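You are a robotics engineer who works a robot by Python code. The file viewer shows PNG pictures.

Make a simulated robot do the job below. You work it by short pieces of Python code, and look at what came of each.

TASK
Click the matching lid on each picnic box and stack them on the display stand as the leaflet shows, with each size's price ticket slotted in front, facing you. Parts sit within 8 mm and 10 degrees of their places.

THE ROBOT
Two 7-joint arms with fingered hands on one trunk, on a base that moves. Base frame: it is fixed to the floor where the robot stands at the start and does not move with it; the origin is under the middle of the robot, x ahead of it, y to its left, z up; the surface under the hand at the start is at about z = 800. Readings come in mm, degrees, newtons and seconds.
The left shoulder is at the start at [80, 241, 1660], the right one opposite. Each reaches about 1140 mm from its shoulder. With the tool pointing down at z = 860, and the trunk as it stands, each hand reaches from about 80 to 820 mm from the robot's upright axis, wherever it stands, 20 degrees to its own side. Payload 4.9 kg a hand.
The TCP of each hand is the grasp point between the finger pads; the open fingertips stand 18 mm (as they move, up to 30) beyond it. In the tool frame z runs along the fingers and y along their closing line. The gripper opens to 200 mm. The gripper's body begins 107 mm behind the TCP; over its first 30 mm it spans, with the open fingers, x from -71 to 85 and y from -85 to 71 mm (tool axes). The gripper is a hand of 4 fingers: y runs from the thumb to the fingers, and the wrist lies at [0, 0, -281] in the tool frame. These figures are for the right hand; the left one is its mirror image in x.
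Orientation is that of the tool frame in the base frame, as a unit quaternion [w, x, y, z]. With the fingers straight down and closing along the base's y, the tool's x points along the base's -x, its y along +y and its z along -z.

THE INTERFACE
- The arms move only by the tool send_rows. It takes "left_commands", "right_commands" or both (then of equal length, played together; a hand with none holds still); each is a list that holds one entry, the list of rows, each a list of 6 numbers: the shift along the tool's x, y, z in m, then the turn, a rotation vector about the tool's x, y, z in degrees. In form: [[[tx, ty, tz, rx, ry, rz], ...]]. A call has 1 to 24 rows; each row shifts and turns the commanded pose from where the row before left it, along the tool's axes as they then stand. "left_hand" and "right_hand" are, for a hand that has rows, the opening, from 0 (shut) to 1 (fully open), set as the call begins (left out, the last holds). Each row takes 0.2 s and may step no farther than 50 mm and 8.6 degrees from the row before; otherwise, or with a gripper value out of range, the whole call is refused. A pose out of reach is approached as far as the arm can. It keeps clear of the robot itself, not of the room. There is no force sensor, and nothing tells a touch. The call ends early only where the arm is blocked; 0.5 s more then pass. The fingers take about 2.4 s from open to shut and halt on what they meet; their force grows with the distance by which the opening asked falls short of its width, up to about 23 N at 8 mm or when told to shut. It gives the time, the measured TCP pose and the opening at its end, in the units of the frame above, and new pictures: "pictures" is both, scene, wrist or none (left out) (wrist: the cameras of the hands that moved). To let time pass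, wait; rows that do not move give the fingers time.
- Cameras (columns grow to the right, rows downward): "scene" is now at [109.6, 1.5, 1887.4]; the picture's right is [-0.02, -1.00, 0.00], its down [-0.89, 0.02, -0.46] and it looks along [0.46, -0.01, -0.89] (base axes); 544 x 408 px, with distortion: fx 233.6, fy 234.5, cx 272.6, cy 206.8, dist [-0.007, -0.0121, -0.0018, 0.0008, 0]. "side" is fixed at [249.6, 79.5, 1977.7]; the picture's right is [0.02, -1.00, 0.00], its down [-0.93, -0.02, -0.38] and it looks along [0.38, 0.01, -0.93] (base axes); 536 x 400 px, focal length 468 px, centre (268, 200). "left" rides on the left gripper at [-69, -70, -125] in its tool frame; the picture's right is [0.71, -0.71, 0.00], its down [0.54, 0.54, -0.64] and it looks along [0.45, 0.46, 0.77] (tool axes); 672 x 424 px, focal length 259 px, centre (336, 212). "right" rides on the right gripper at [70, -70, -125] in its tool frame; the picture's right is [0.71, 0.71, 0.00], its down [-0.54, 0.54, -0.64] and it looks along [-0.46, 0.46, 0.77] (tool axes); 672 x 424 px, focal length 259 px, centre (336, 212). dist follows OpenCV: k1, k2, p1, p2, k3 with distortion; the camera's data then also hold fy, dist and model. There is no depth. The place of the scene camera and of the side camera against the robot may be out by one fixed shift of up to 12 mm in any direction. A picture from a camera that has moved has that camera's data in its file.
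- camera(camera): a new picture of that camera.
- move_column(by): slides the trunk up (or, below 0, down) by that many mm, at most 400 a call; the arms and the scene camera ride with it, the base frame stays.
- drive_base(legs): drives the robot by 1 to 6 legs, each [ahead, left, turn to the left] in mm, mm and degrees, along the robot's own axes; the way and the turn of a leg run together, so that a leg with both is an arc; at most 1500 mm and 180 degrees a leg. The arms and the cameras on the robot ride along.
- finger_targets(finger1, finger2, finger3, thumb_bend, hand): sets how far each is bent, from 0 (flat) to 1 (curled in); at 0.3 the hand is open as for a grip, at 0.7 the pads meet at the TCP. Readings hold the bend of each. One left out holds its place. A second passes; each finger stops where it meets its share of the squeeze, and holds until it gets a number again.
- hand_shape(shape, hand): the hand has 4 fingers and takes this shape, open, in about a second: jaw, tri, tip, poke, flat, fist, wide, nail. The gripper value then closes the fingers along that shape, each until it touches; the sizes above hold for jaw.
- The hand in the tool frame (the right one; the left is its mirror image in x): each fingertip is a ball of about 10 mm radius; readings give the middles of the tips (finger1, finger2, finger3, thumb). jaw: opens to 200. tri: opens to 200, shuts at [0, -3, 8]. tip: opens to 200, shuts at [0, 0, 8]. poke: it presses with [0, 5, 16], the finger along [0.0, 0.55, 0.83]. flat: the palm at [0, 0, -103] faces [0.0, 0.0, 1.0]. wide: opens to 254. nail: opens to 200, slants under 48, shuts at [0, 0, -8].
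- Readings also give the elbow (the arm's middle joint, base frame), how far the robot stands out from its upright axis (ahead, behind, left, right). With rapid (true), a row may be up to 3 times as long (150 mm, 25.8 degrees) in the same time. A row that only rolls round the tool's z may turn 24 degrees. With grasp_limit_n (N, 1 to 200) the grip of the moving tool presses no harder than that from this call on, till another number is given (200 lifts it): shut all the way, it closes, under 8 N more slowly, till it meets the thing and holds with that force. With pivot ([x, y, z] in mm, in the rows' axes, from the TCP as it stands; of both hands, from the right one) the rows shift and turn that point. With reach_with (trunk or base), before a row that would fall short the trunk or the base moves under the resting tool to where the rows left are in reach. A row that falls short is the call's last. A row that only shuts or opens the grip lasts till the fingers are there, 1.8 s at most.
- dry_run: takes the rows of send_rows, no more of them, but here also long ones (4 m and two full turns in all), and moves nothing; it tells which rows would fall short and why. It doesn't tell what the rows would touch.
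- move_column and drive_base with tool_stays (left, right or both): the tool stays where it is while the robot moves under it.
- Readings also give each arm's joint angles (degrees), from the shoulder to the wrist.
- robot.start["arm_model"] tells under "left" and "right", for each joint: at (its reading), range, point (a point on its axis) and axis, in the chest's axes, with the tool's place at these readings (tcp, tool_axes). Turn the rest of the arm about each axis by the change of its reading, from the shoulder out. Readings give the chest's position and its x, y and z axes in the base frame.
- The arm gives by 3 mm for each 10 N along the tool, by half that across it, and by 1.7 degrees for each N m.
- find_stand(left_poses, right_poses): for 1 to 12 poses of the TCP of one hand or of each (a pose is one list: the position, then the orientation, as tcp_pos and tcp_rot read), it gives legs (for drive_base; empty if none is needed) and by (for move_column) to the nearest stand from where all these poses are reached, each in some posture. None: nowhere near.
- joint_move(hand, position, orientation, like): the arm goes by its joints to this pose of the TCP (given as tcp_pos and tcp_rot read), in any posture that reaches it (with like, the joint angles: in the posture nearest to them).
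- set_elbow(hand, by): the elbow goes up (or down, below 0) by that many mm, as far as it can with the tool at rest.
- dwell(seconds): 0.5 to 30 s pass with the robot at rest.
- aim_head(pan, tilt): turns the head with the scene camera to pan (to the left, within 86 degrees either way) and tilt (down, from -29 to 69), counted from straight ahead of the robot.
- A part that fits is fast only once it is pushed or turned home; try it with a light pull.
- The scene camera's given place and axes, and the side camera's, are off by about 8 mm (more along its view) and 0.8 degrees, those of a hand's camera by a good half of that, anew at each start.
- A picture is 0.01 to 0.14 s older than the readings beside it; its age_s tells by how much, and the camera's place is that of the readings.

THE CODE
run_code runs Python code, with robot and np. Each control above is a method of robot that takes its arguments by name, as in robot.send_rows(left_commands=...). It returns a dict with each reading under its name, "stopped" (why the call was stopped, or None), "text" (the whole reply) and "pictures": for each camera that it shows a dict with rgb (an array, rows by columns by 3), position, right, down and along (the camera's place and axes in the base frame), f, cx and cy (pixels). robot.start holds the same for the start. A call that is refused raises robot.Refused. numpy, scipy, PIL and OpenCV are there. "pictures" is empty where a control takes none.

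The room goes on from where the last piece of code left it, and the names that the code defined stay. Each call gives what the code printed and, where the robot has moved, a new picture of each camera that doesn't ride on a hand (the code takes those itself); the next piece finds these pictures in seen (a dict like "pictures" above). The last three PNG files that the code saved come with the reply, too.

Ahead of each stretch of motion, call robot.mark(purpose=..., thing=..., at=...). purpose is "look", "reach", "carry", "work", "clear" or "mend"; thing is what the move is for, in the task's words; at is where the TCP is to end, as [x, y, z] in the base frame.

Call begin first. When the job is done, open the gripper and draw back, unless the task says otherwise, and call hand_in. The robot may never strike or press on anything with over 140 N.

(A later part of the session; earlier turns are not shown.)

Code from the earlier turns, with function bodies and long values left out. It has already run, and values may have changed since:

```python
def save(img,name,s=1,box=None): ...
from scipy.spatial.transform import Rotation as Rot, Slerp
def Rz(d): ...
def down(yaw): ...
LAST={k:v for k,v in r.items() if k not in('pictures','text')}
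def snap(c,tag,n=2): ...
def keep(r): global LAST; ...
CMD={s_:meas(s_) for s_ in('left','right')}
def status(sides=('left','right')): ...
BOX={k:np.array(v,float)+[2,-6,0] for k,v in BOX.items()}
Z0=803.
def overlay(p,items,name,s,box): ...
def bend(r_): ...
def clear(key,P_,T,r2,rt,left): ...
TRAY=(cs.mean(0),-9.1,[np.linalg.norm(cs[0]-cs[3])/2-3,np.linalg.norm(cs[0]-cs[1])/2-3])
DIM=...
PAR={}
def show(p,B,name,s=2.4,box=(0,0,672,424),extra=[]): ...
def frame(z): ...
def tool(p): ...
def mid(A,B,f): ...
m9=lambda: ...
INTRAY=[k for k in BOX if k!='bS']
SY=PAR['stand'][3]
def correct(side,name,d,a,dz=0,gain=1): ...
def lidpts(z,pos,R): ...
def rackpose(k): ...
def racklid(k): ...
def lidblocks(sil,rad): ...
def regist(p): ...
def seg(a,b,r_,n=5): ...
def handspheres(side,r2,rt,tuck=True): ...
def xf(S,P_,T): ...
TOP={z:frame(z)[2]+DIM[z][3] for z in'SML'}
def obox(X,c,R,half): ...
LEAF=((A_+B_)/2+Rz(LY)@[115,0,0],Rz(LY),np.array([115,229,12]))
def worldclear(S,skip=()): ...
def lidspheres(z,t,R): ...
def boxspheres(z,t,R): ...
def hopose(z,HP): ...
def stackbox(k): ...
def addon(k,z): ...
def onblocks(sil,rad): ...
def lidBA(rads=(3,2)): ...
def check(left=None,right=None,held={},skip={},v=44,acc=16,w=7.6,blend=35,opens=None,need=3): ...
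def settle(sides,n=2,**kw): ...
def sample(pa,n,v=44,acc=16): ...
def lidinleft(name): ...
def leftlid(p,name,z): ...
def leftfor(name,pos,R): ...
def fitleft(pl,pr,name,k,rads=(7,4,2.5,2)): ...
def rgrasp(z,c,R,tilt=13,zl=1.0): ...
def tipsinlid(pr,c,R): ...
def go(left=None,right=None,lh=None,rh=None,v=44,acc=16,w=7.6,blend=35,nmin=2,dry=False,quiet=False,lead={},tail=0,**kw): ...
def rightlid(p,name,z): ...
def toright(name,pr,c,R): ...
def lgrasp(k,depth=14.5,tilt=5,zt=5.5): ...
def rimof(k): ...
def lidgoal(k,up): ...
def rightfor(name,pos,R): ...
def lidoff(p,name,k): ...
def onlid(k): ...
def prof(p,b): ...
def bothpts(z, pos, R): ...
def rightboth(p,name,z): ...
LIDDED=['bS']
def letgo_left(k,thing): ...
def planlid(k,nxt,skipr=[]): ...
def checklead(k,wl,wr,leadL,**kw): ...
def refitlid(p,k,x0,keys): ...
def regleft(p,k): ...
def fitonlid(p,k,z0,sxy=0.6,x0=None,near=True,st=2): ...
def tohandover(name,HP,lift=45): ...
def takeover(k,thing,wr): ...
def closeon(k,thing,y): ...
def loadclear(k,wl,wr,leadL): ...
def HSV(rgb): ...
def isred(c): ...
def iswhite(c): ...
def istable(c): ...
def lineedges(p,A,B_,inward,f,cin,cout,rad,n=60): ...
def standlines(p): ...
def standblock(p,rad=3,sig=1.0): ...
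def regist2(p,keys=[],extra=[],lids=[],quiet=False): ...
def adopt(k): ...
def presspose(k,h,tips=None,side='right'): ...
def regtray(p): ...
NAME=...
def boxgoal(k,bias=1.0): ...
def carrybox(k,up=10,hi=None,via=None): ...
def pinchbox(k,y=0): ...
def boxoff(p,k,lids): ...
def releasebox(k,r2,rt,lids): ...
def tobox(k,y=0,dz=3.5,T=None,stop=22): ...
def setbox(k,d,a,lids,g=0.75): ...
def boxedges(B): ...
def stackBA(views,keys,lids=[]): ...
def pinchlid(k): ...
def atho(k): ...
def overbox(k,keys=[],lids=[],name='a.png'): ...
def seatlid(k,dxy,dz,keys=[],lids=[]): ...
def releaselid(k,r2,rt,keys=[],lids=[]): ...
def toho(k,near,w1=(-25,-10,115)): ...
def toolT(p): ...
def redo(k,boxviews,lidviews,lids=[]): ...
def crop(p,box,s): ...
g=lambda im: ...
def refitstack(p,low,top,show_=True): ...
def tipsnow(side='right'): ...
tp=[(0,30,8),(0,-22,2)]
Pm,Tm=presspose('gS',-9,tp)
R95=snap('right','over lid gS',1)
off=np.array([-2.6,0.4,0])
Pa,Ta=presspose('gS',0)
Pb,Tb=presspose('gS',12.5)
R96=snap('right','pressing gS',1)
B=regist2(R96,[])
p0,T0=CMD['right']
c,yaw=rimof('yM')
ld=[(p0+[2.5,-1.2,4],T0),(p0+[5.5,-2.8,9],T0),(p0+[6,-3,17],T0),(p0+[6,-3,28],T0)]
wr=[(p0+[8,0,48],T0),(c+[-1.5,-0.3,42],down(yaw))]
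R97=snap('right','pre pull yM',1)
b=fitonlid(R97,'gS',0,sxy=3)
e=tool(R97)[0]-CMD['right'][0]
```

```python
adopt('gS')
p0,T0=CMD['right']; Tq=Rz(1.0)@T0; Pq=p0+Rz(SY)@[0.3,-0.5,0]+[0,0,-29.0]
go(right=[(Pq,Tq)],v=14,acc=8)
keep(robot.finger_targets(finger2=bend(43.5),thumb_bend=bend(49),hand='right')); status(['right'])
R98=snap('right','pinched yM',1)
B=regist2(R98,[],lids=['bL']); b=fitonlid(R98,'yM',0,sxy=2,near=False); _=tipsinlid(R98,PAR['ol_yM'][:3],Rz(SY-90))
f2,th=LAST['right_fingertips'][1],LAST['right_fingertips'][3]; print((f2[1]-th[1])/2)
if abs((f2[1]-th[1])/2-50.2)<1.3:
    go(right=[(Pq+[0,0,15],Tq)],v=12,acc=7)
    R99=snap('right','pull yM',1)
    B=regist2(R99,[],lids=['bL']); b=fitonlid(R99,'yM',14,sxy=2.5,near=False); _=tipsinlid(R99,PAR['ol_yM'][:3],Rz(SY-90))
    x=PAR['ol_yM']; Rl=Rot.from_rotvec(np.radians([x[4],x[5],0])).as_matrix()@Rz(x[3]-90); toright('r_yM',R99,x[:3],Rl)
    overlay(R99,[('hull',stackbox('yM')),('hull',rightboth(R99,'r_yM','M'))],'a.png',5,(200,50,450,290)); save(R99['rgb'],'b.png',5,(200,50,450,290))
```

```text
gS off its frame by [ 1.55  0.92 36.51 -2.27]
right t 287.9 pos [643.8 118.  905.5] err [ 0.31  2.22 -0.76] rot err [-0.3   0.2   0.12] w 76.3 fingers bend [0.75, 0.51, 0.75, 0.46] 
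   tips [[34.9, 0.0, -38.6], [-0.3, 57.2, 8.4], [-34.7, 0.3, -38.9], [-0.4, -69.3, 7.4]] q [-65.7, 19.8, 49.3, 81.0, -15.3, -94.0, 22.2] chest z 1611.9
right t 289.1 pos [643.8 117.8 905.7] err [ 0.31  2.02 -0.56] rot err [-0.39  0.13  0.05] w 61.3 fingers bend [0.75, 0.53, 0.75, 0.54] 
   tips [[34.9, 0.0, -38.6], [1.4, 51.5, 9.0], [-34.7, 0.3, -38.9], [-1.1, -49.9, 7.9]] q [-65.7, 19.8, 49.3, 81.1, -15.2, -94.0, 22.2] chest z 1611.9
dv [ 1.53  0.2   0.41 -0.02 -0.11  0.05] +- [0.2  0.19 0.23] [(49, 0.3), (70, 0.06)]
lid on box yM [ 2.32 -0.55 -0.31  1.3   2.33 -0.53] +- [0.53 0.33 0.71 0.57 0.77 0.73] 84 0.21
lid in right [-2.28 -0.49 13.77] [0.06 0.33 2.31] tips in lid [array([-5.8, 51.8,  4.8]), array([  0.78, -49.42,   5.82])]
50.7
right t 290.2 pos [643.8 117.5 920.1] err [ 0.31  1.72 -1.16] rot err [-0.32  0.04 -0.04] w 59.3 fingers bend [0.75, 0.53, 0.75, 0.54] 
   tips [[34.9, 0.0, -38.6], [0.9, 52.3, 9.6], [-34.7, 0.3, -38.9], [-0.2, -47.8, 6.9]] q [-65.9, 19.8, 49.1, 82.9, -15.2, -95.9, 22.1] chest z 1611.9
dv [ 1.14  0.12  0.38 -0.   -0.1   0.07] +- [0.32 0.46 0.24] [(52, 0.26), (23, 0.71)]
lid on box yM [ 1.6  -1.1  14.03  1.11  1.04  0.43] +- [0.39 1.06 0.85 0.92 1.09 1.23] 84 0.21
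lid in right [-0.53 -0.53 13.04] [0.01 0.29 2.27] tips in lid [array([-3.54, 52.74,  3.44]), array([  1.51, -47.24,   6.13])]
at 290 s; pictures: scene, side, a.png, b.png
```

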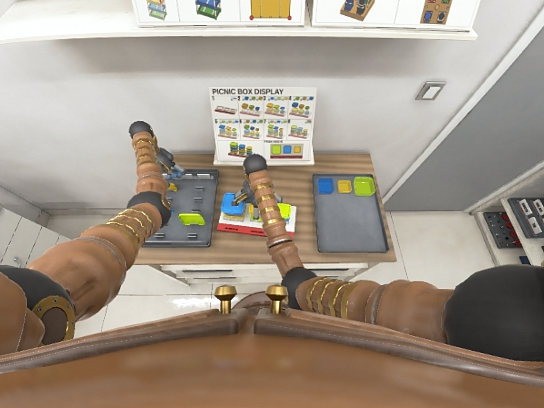

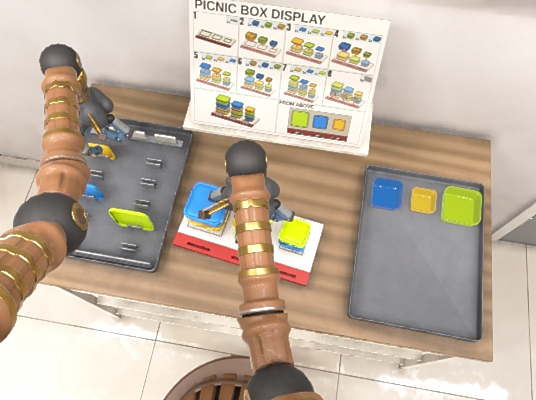

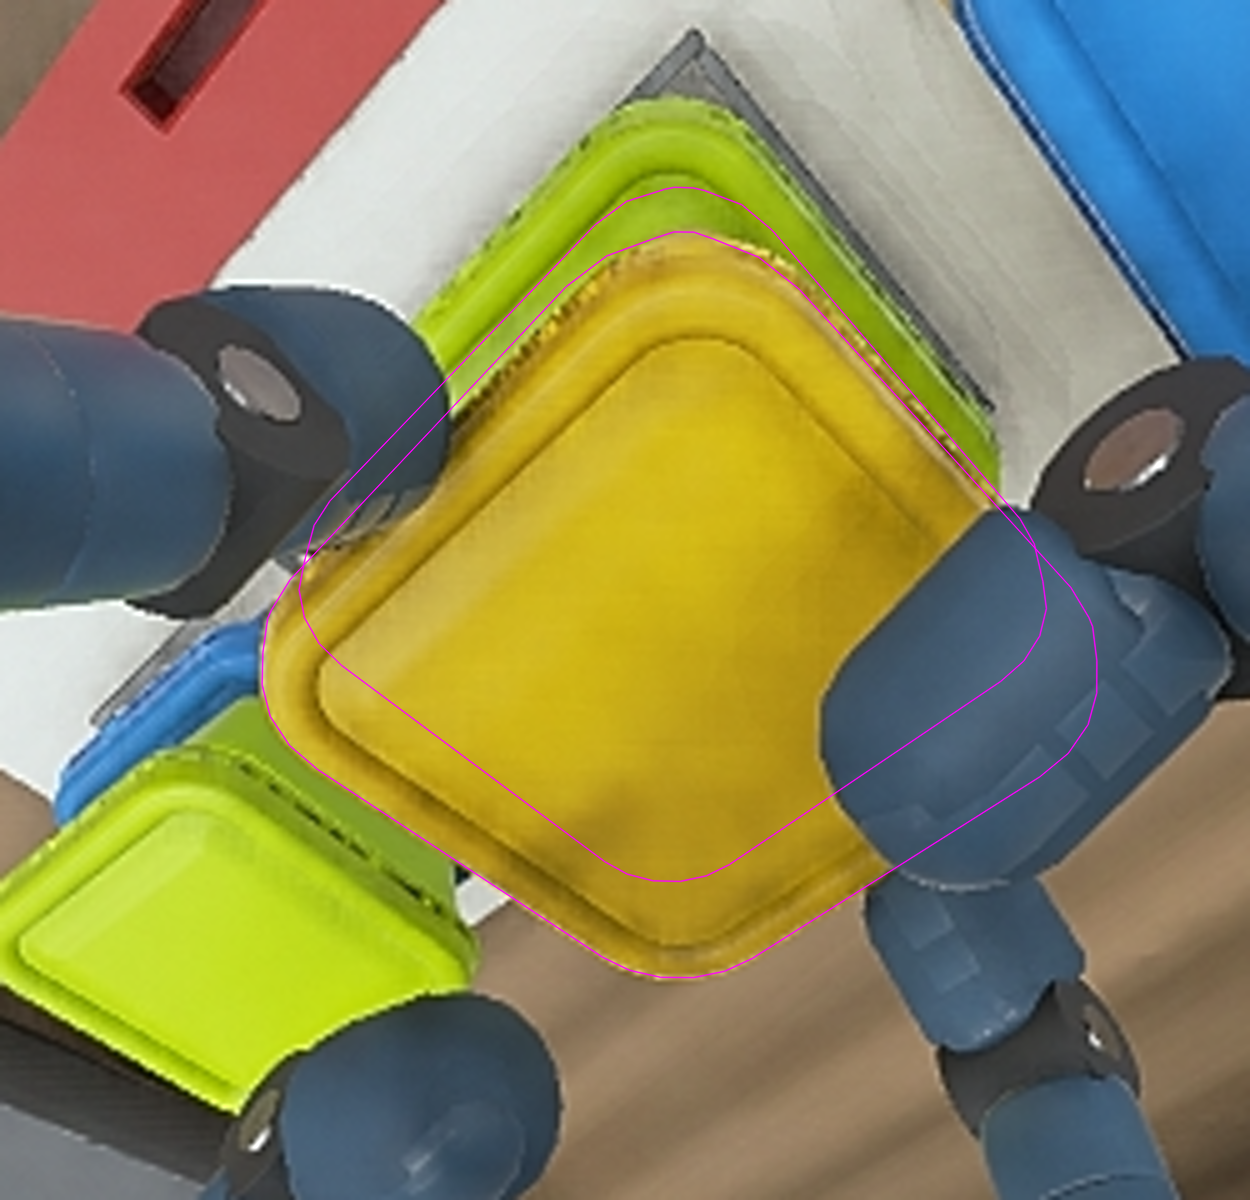

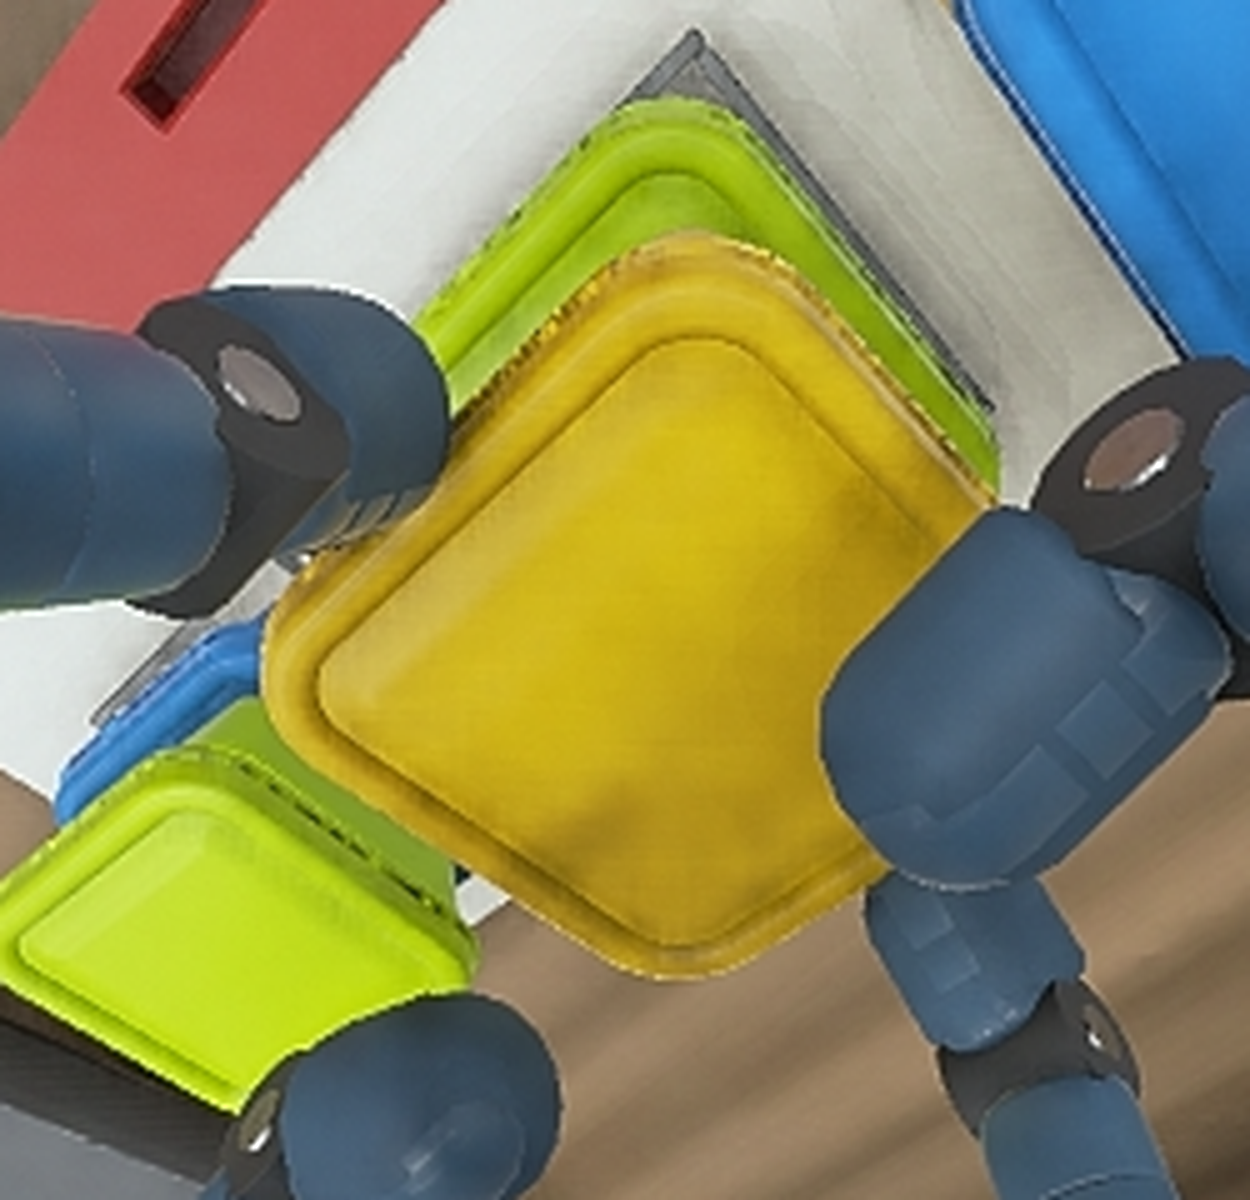

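```python
p0,T0=CMD['right']
robot.mark(purpose='work',thing='yellow middle box (set down after the pull)',at=(p0+[0,0,-15.5]).round().tolist())
go(right=[(p0+[-0.5,0,-15.5],Rz(-1.2)@T0)],v=12,acc=6,tail=1)
robot.mark(purpose='clear',thing='yellow middle box',at=(p0+[0,0,30]).round().tolist())
keep(robot.finger_targets(finger2=bend(56),thumb_bend=bend(55),hand='right')); status(['right'])
R100=snap('right','yM down',1); refitstack(R100,['gM'],'yM'); _=tipsinlid(R100,PAR['ol_yM'][:3],Rz(SY-90))
```

```text
right t 291.3 pos [643.8 116.5 905.1] err [ 0.81  0.72 -0.66] rot err [-0.66 -0.07  0.43] w 59.3 fingers bend [0.75, 0.53, 0.75, 0.54] 
   tips [[34.9, 0.0, -38.6], [0.9, 52.3, 9.6], [-34.7, 0.3, -38.9], [-0.2, -47.8, 6.9]] q [-65.9, 19.3, 49.1, 81.3, -15.1, -93.8, 23.4] chest z 1612.0
right t 292.2 pos [642.2 117.3 904.5] err [-0.79  1.52 -1.26] rot err [-0.57 -0.    0.43] w 65.3 fingers bend [0.75, 0.51, 0.75, 0.51] 
   tips [[34.9, 0.0, -38.6], [-0.4, 57.9, 7.9], [-34.7, 0.3, -38.9], [-0.3, -54.7, 8.6]] q [-65.8, 19.4, 49.1, 81.2, -15.1, -93.8, 23.3] chest z 1611.9
dv [-0.04 -0.13 -0.25 -0.01  0.    0.02] +- [0.33 0.5  0.49] [(56, 0.2)]
gM moved [-0.12 -0.63 -0.11] +- [0.09 0.08 0.23] 98
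gM off its frame by [-2.44 -0.61 -0.3   0.38]
lid on box yM [-0.37 -0.51  0.4  -1.18 -0.03  0.68] +- [0.21 0.93 0.67 0.5  0.96 1.  ] 84 0.21
yM off its frame by [-1.46  0.33 40.03 -0.2 ]
lid in right [ 1.47 -0.44 10.19] [0.14 0.48 1.41] tips in lid [array([ 0.42, 58.36,  2.44]), array([  3.09, -54.2 ,   1.49])]
at 292 s; pictures: scene, side, a.png
```

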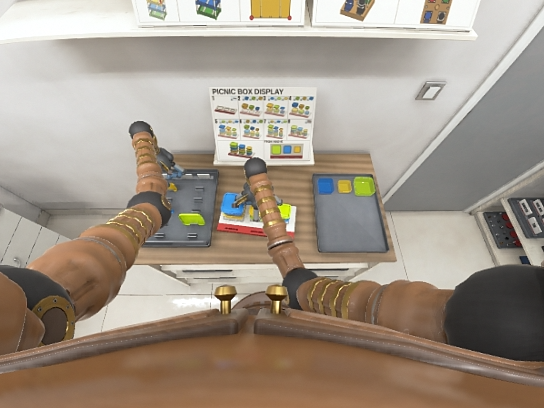

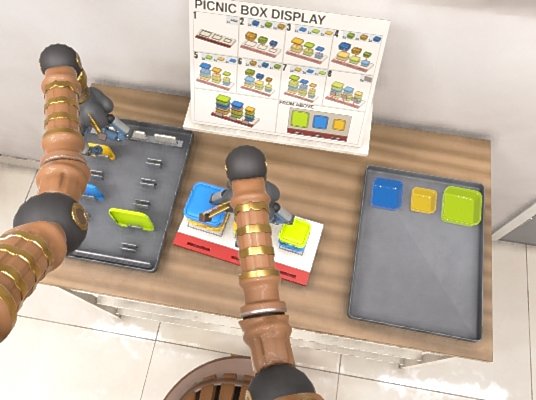

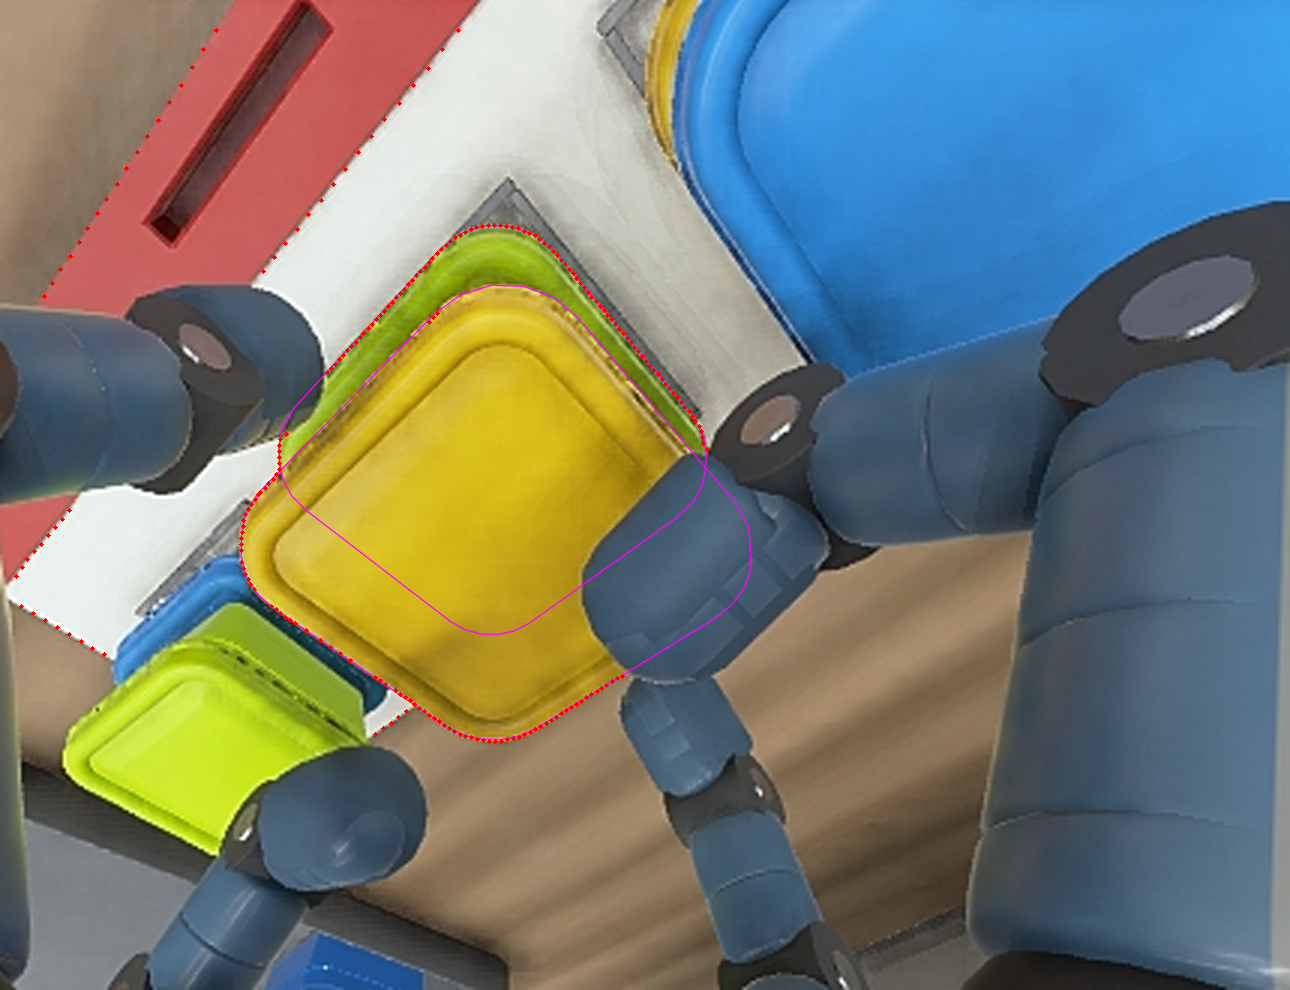

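```python
print(TRAY, TOP, LIDDED)
for k in ('yS','bM','gL'):
    b_=BOX[k]; rim=Z0+DIM[k[1]][3]; print(k,b_,'neck',DIM[k[1]][0],'rim',rim,'in tray frame',((np.r_[b_[:2],0]-TRAY[0])@Rz(TRAY[1]))[:2].round(1))
    for r2,rt in((57.9,54.7),(DIM[k[1]][0]+13,DIM[k[1]][0]+14)):
        for y in(0,4,8,12):
            Tg_=down(b_[2]); pg=np.r_[b_[:2],rim+3.5]-y*Tg_[:,1]
            S=xf(handspheres('right',r2,rt),pg,Tg_)
            print('  ',round(r2),round(rt),'y',y,'own gaps',round(r2-y-DIM[k[1]][0]-6.6,1),round(rt+y-DIM[k[1]][0]-6.6,1),clear(k,pg,Tg_,r2,rt,INTRAY),'leaf',round(float((obox(S[:,:3],*LEAF)-S[:,3]).min()),1))
```

```text
(array([ 598.89, -310.84,  825.  ]), -9.1, [np.float64(206.67705126624818), np.float64(156.03869536031428)]) {'S': np.float64(889.6243741347787), 'M': np.float64(897.2572294731858), 'L': np.float64(904.8548733266157)} ['bS', 'gM', 'yL', 'gS', 'yM', 'bL']
yS [ 724.74 -333.52  -10.64] neck 31.172094996825997 rim 835.2419465618348 in tray frame [127.8  -2.5]
   58 55 y 0 own gaps 20.1 16.9 {'f2': ('gL', 45.1, 'tray', 9.8), 'th': ('gL', 43.6, 'tray', 122.6)} leaf 97.9
   58 55 y 4 own gaps 16.1 20.9 {'f2': ('gL', 43.7, 'tray', 13.2), 'th': ('gL', 45.1, 'tray', 126.6)} leaf 98.8
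   58 55 y 8 own gaps 12.1 24.9 {'f2': ('gL', 42.6, 'tray', 16.5), 'th': ('gL', 46.9, 'tray', 130.6)} leaf 99.8
   58 55 y 12 own gaps 8.1 28.9 {'f2': ('gL', 41.7, 'tray', 19.9), 'th': ('gL', 48.8, 'tray', 134.6)} leaf 101.0
   44 45 y 0 own gaps 6.4 7.4 {'f2': ('gL', 41.4, 'tray', 20.8), 'th': ('gL', 40.7, 'tray', 113.1)} leaf 97.9
   44 45 y 4 own gaps 2.4 11.4 {'f2': ('gL', 40.9, 'tray', 24.1), 'th': ('gL', 41.8, 'tray', 117.1)} leaf 98.8
   44 45 y 8 own gaps -1.6 15.4 {'f2': ('gL', 40.5, 'tray', 27.4), 'th': ('gL', 43.0, 'tray', 121.1)} leaf 99.8
   44 45 y 12 own gaps -5.6 19.4 {'f2': ('gL', 40.4, 'tray', 30.7), 'th': ('gL', 44.5, 'tray', 125.1)} leaf 101.0
bM [ 742.31 -237.12   -9.97] neck 39.243703280113806 rim 839.3610609714681 in tray frame [130.   95.5]
   58 55 y 0 own gaps 12.1 8.9 {'f2': ('yS', 64.7, 'tray', 10.3), 'th': ('yS', 62.6, 'tray', 49.5)} leaf 14.1
   58 55 y 4 own gaps 8.1 12.9 {'f2': ('yS', 63.0, 'tray', 13.6), 'th': ('yS', 64.3, 'tray', 49.5)} leaf 16.5
   58 55 y 8 own gaps 4.1 16.9 {'f2': ('yS', 61.5, 'tray', 17.0), 'th': ('yS', 66.1, 'tray', 49.4)} leaf 19.2
   58 55 y 12 own gaps 0.1 20.9 {'f2': ('yS', 60.2, 'tray', 20.3), 'th': ('yS', 68.1, 'tray', 49.4)} leaf 20.5
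   52 53 y 0 own gaps 6.4 7.4 {'f2': ('yS', 62.4, 'tray', 15.0), 'th': ('yS', 62.0, 'tray', 49.6)} leaf 14.1
   52 53 y 4 own gaps 2.4 11.4 {'f2': ('yS', 61.0, 'tray', 18.3), 'th': ('yS', 63.7, 'tray', 49.5)} leaf 16.5
   52 53 y 8 own gaps -1.6 15.4 {'f2': ('yS', 59.7, 'tray', 21.7), 'th': ('yS', 65.5, 'tray', 49.4)} leaf 19.2
   52 53 y 12 own gaps -5.6 19.4 {'f2': ('yS', 58.6, 'tray', 25.1), 'th': ('yS', 67.4, 'tray', 49.4)} leaf 20.5
gL [ 707.58 -429.7   -12.21] neck 47.14056591502681 rim 842.9984862380305 in tray frame [ 126.1 -100.2]
   58 55 y 0 own gaps 4.2 1.0 {'f2': ('yS', 66.0, 'tray', 15.4), 'th': ('yS', 61.1, 'tray', 49.4)} leaf 181.8
   58 55 y 4 own gaps 0.2 5.0 {'f2': ('yS', 64.2, 'tray', 18.8), 'th': ('yS', 62.7, 'tray', 49.6)} leaf 182.1
   58 55 y 8 own gaps -3.8 9.0 {'f2': ('yS', 62.6, 'tray', 22.2), 'th': ('yS', 64.4, 'tray', 49.8)} leaf 182.5
   58 55 y 12 own gaps -7.8 13.0 {'f2': ('yS', 61.1, 'tray', 25.5), 'th': ('yS', 66.3, 'tray', 50.0)} leaf 183.0
   60 61 y 0 own gaps 6.4 7.4 {'f2': ('yS', 67.0, 'tray', 13.5), 'th': ('yS', 63.7, 'tray', 49.7)} leaf 181.8
   60 61 y 4 own gaps 2.4 11.4 {'f2': ('yS', 65.2, 'tray', 17.0), 'th': ('yS', 65.5, 'tray', 49.9)} leaf 182.1
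   60 61 y 8 own gaps -1.6 15.4 {'f2': ('yS', 63.5, 'tray', 20.3), 'th': ('yS', 67.5, 'tray', 50.1)} leaf 182.5
   60 61 y 12 own gaps -5.6 19.4 {'f2': ('yS', 61.9, 'tray', 23.7), 'th': ('yS', 69.6, 'tray', 50.3)} leaf 183.0
at 292 s; pictures: none, as the robot has not moved
```

```python
res=tobox('yS',y=4); print(res)
```

```text
14 rows {'right': (-3.3, 'leaflet', 8), 'hands': (266.3, '((92), (57))', 1)}
None
at 292 s; pictures: none, as the robot has not moved
```

```python
def tobox(k,y=0,dz=3.5,T=None,stop=22,via=None,back=40,side=0,move=True):
    b_=BOX[k]; rim=Z0+DIM[k[1]][3]; Tg_=down(b_[2]) if T is None else T; pg=np.r_[b_[:2],rim+dz]-y*Tg_[:,1]; p0,T0=CMD['right']
    hi=max(p0[2]+40,max(TOP[z] for z in'SML' if frame(z)[1]<p0[1]+20)+42)
    q=p0 if via is None else np.r_[via,0]
    u=np.r_[q[:2]-pg[:2],0]; u/=np.linalg.norm(u)
    wr=[(np.r_[p0[:2],hi],T0)]+([(np.r_[via,hi],mid(T0,Tg_,0.55))] if via is not None else [])+[(pg+u*back+[0,0,max(70,(hi-pg[2])*0.55)],mid(T0,Tg_,0.9)),(pg+[0,0,stop],Tg_)]; lead={'right':[(p0+[0,0,12],T0)]}
    near=[z for z in'SML' if abs(frame(z)[1]-p0[1])<30]
    ok=check(right=wr,skip={'right':near},blend=26,need=8) and go(right=wr,blend=26,lead=lead,dry=True)
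    if ok and move:
        robot.mark(purpose='reach',thing=NAME[k]+' picnic box',at=pg.round().tolist())
        go(right=wr,blend=26,lead=lead,tail=1)
        p=snap('right','pre '+k,1); B,e=regtray(p); show(p,B,'b.png',2); return pg,Tg_,e
res=tobox('yS',y=4,via=[668,-150],back=30); print(res)
```

```text
14 rows {'right': (17.4, 'box_yS', 14), 'hands': (266.3, '((92), (57))', 1)}
15 rows: in reach
right t 296.2 pos [ 726.5 -331.6  863.1] err [5.69 1.18 2.36] rot err [0.09 0.07 0.34] w 64.3 fingers bend [0.75, 0.51, 0.75, 0.52] 
   tips [[34.9, 0.0, -38.6], [-0.4, 57.9, 7.9], [-34.7, 0.3, -38.9], [-0.3, -54.7, 8.6]] q [-9.1, 36.3, 48.2, 51.0, -26.7, -78.2, -26.5] chest z 1611.1
dv [-0.27 -0.27 -0.43  0.13 -0.02  0.11] [(141, 0.3), (141, 0.12), (154, 0.14)] tool-cmd [6.26 0.48 1.42]
(array([ 720.81, -332.78,  838.74]), array([[ 0.18,  0.98,  0.  ],
       [ 0.98, -0.18,  0.  ],
       [ 0.  ,  0.  , -1.  ]]), array([6.26, 0.48, 1.42]))
at 296 s; pictures: scene, side, b.png
```

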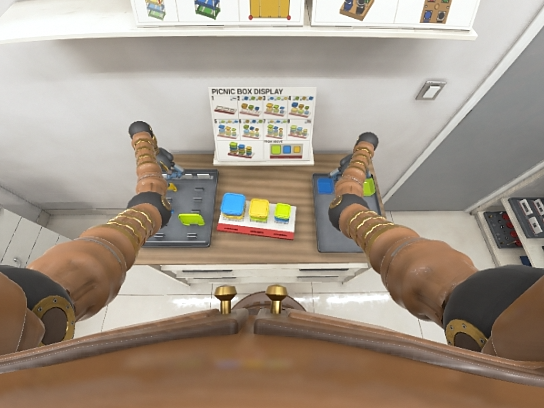

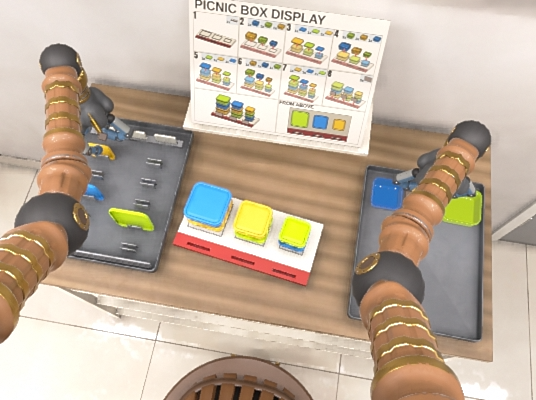

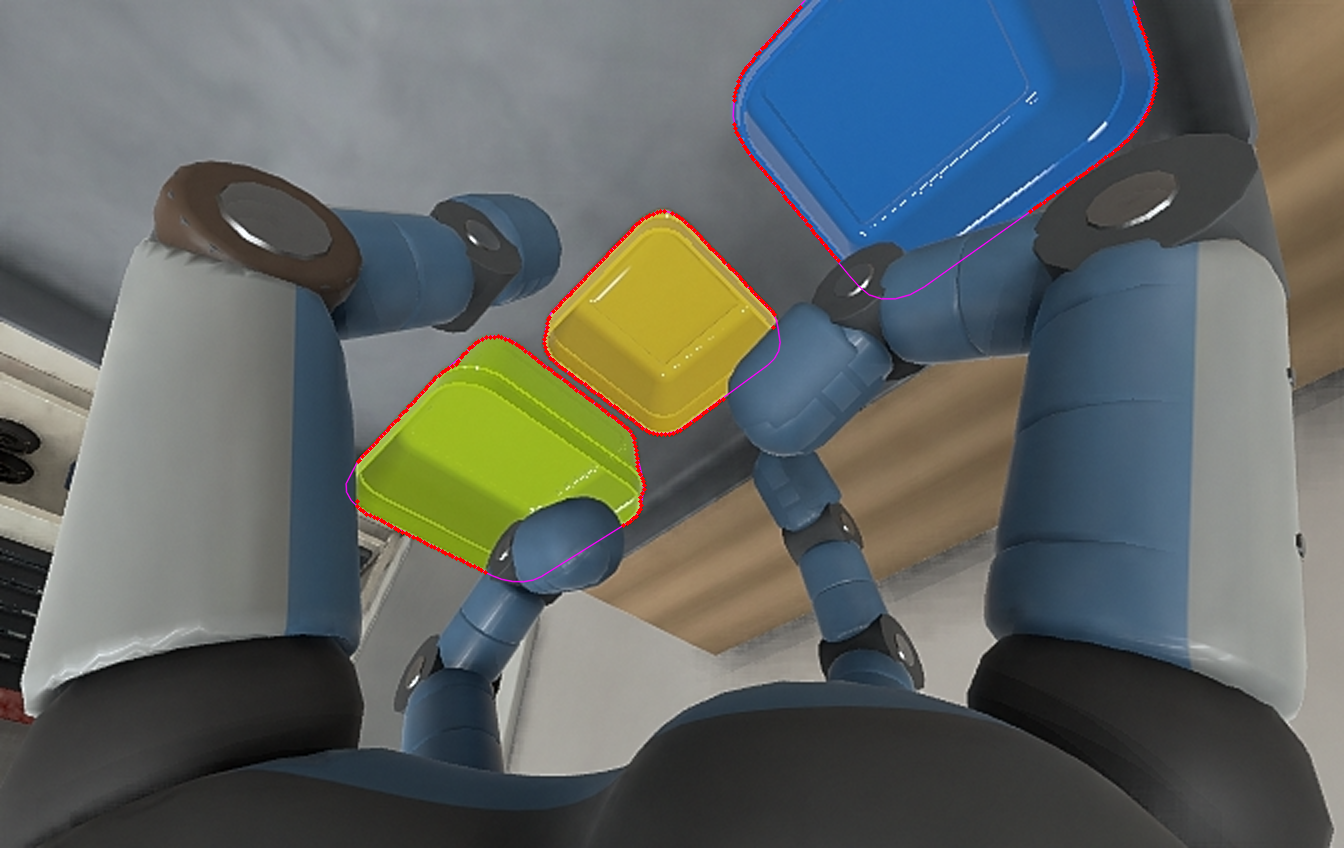

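```python
pg,Tg_,e=res
go(right=[(pg-e*[0.7,0.7,0.5],Tg_)],acc=8,tail=1)
p=snap('right','at yS',1); B,e2=regtray(p); O,T=tool(p); yy=float((np.r_[BOX['yS'][:2],O[2]]-O)@T[:,1]); print('box in tool',((np.r_[BOX['yS'][:2],Z0+DIM['S'][3]]-O)@T).round(1))
if abs(yy)<9 and pinchbox('yS',yy):
    ok,wr=carrybox('yS',via=[660,-160]); print(ok,[w[0] for w in wr])
```

```text
right t 297.4 pos [ 721.  -331.9  837.2] err [ 4.58  1.21 -0.83] rot err [0.09 0.07 0.34] w 64.3 fingers bend [0.75, 0.51, 0.75, 0.52] 
   tips [[34.9, 0.0, -38.6], [-0.4, 57.9, 7.9], [-34.7, 0.3, -38.9], [-0.3, -54.7, 8.6]] q [-7.7, 36.0, 47.8, 47.4, -26.7, -74.9, -26.0] chest z 1611.1
dv [-0.32 -0.41 -1.11  0.24 -0.02  0.17] [(118, 0.33), (139, 0.32), (173, 0.33)] tool-cmd [ 4.59  2.38 -0.08]
box in tool [-2.1  4.2  2.7]
right t 298.7 pos [ 720.8 -331.9  837.1] err [ 4.38  1.21 -0.93] rot err [0.09 0.07 0.34] w 53.0 fingers bend [0.75, 0.58, 0.75, 0.59] 
   tips [[34.9, 0.0, -38.6], [0.2, 38.8, 9.5], [-34.7, 0.3, -38.9], [0.0, -35.5, 6.6]] q [-7.8, 36.0, 47.8, 47.4, -26.7, -74.9, -26.0] chest z 1611.1
h_yS [-1.6   0.49 35.09  1.76  0.21 -0.19] +- [0.6  0.48 0.7  0.72 0.8  0.29] n 91 med res 0.19
half width 37.15 want 37.772094996826
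13 rows {'right': (16.3, 'box_gL', 0.5), 'hands': (367.2, '((92), (57))', 13), 'right load': (9.1, 'stackS', 13)}
13 rows: in reach
True [array([ 716.42, -333.11,  894.03]), array([ 690.82, -246.83,  948.72]), array([ 660.  , -160.  ,  948.72]), array([613.36,  14.24, 948.72]), array([613.36,  14.24, 934.28])]
at 299 s; pictures: scene, side, a.png
```

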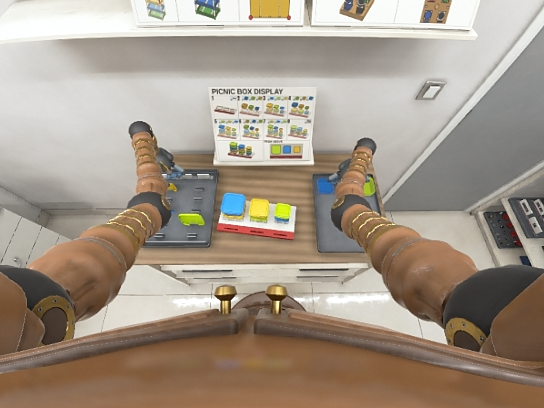

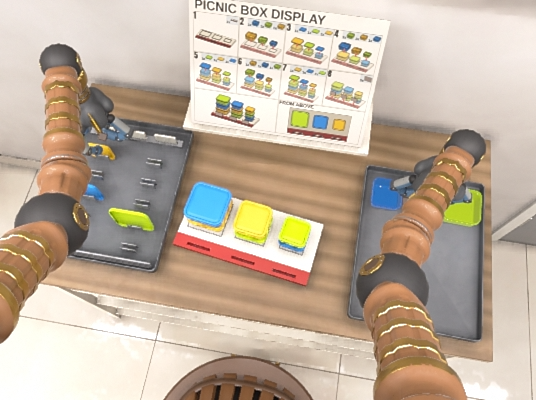

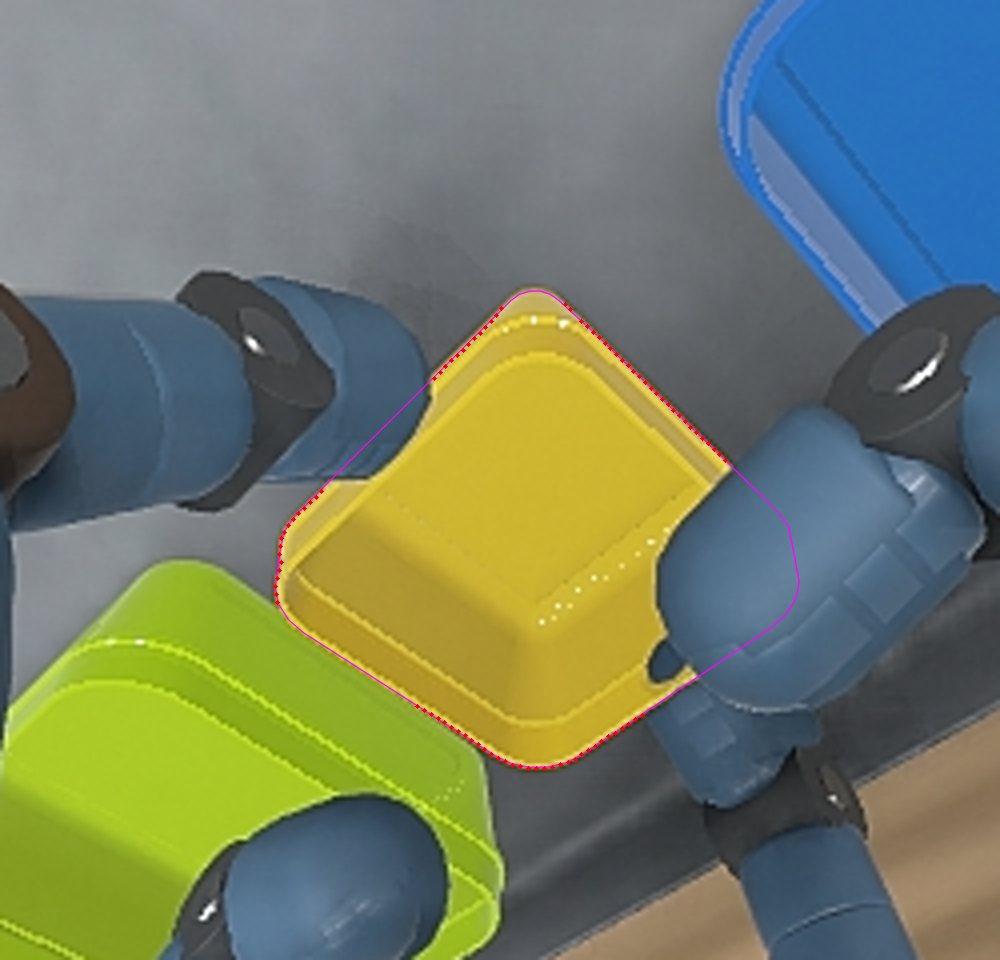

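```python
robot.mark(purpose='carry',thing='yellow small picnic box',at=(wr[-1][0]-[0,0,10]).round().tolist())
go(right=wr,blend=20,tail=2)
R101=snap('right','preplace yS',1); d,a=boxoff(R101,'yS',['yM','bS']); print(boxgoal('yS')[0]-frame('S'))
```

```text
right t 301.8 pos [614.6  17.9 932.1] err [ 1.24  3.66 -2.18] rot err [-0.56  0.09  0.21] w 49.5 fingers bend [0.75, 0.56, 0.75, 0.61] 
   tips [[34.9, 0.0, -38.6], [0.0, 42.7, 10.0], [-34.7, 0.3, -38.9], [0.5, -31.3, 6.9]] q [-65.6, 9.9, 51.4, 95.1, -9.2, -99.6, 21.4] chest z 1610.3
dv [ 0.64  0.07 -0.61 -0.01 -0.04  0.03] +- [0.26 0.22 0.17] [(58, 0.22), (134, 0.19), (40, 0.68)]
h_yS [-2.65  3.13 34.31  3.68 -0.3  -0.57] +- [0.67 0.33 0.69 0.7  1.01 0.69] n 78 med res 0.12
held - goal [4.67 0.18 8.26] [-0.29  2.02  0.52] tool-cmd [ 2.52  2.23 -2.63]
[ 0.69  0.41 72.37]
at 302 s; pictures: scene, side, a.png
```

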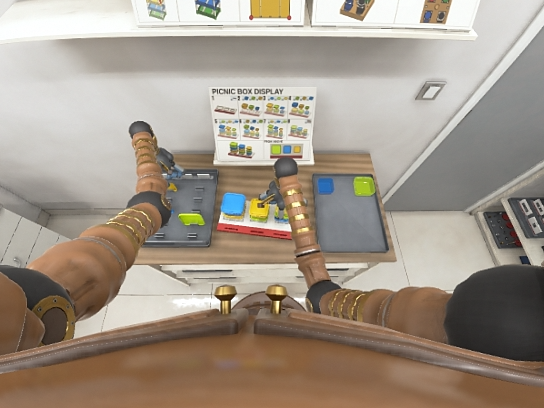

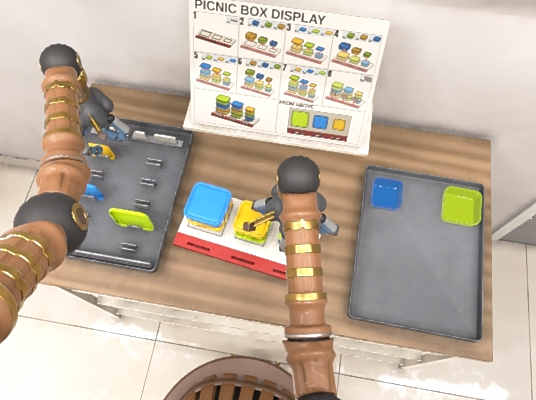

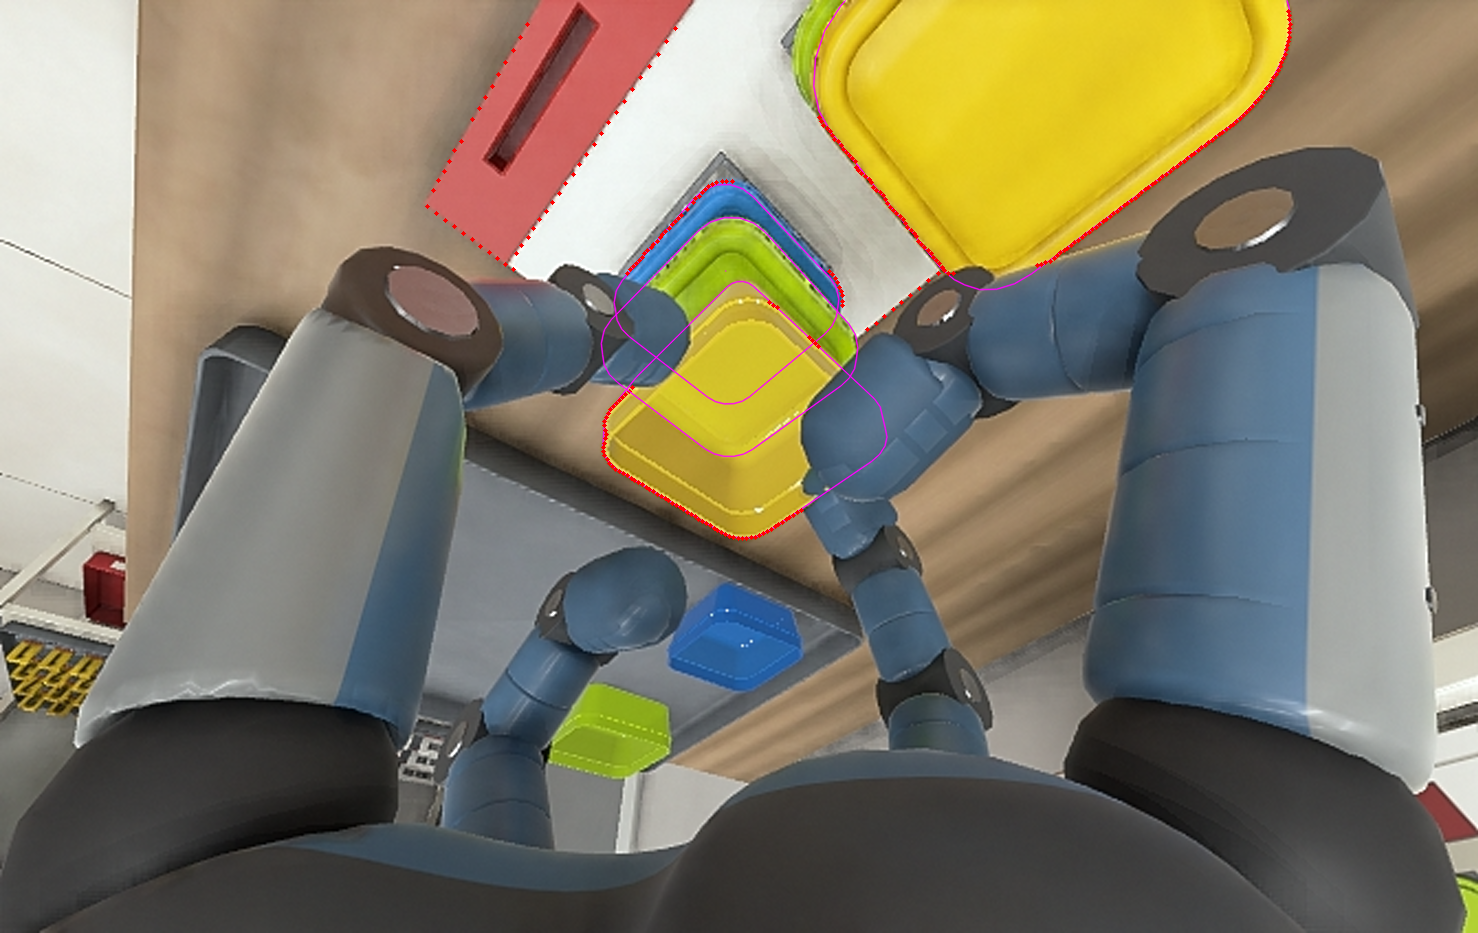

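```python
d,a=setbox('yS',d,a,['yM'],g=0.85)
if np.linalg.norm(d[:2])<2.5 and d[2]<1.6:
    R102=releasebox('yS',56,55,['yM'])
```

```text
right t 303.3 pos [609.6  16.  924.2] err [ 1.26  2.04 -1.32] rot err [-0.05  0.06  0.19] w 49.4 fingers bend [0.75, 0.56, 0.75, 0.61] 
   tips [[34.9, 0.0, -38.6], [0.0, 42.7, 10.0], [-34.7, 0.3, -38.9], [0.5, -31.3, 6.9]] q [-67.2, 6.9, 51.3, 96.5, -6.3, -97.1, 24.0] chest z 1610.3
dv [ 0.7  -0.95  0.05 -0.02 -0.1  -0.03] +- [0.23 0.23 0.17] [(50, 0.21), (134, 0.22)]
h_yS [-0.45  3.64 33.86  4.76  5.15  0.85] +- [0.39 0.26 0.46 0.63 1.   0.53] n 97 med res 0.29
held - goal [1.37 0.81 1.63] [ 5.81 -0.79 -1.19] tool-cmd [ 1.87  0.92 -1.12]
at 303 s; pictures: scene, side, a.png
```

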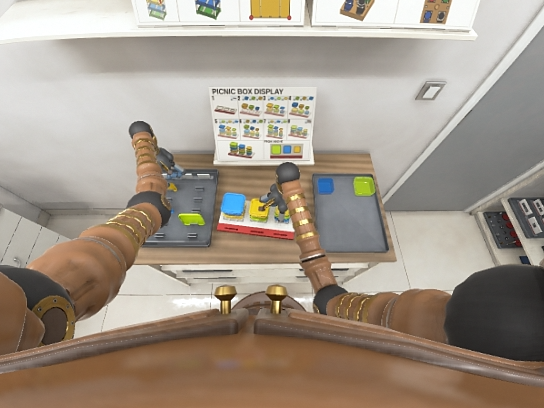

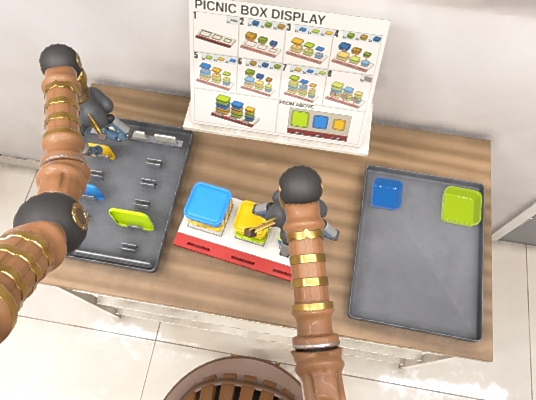

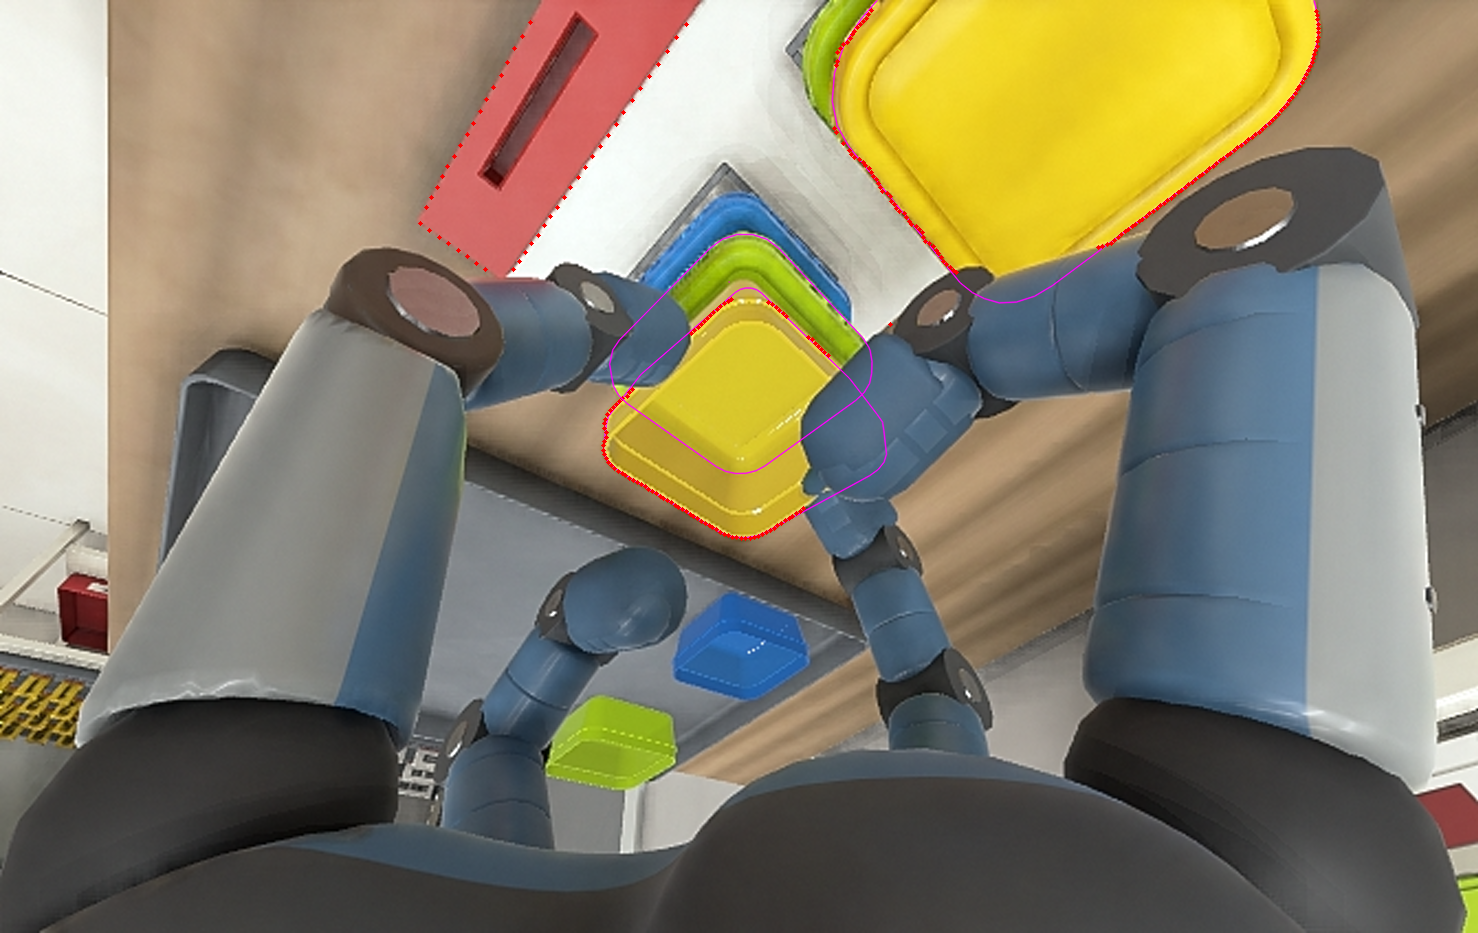

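```python
R102=releasebox('yS',56,55,['yM']); save(R102['rgb'],'b.png',5,(230,70,440,280))
```

```text
right t 304.5 pos [609.6  16.  924.2] err [ 1.26  2.04 -1.32] rot err [-0.05  0.06  0.19] w 63.4 fingers bend [0.75, 0.51, 0.75, 0.52] 
   tips [[34.9, 0.0, -38.6], [1.1, 57.5, 8.0], [-34.7, 0.3, -38.9], [0.5, -53.1, 8.0]] q [-67.2, 6.9, 51.3, 96.5, -6.3, -97.1, 24.0] chest z 1610.3
dv [ 0.77 -0.99  0.12 -0.05 -0.08 -0.01] +- [0.22 0.23 0.18] [(41, 0.27), (135, 0.22)]
yS off its frame [-0.25  1.8   3.44 -2.61] +- [0.17 0.26 0.26 0.43] 95 0.14
at 305 s; pictures: scene, side, a.png, b.png
```

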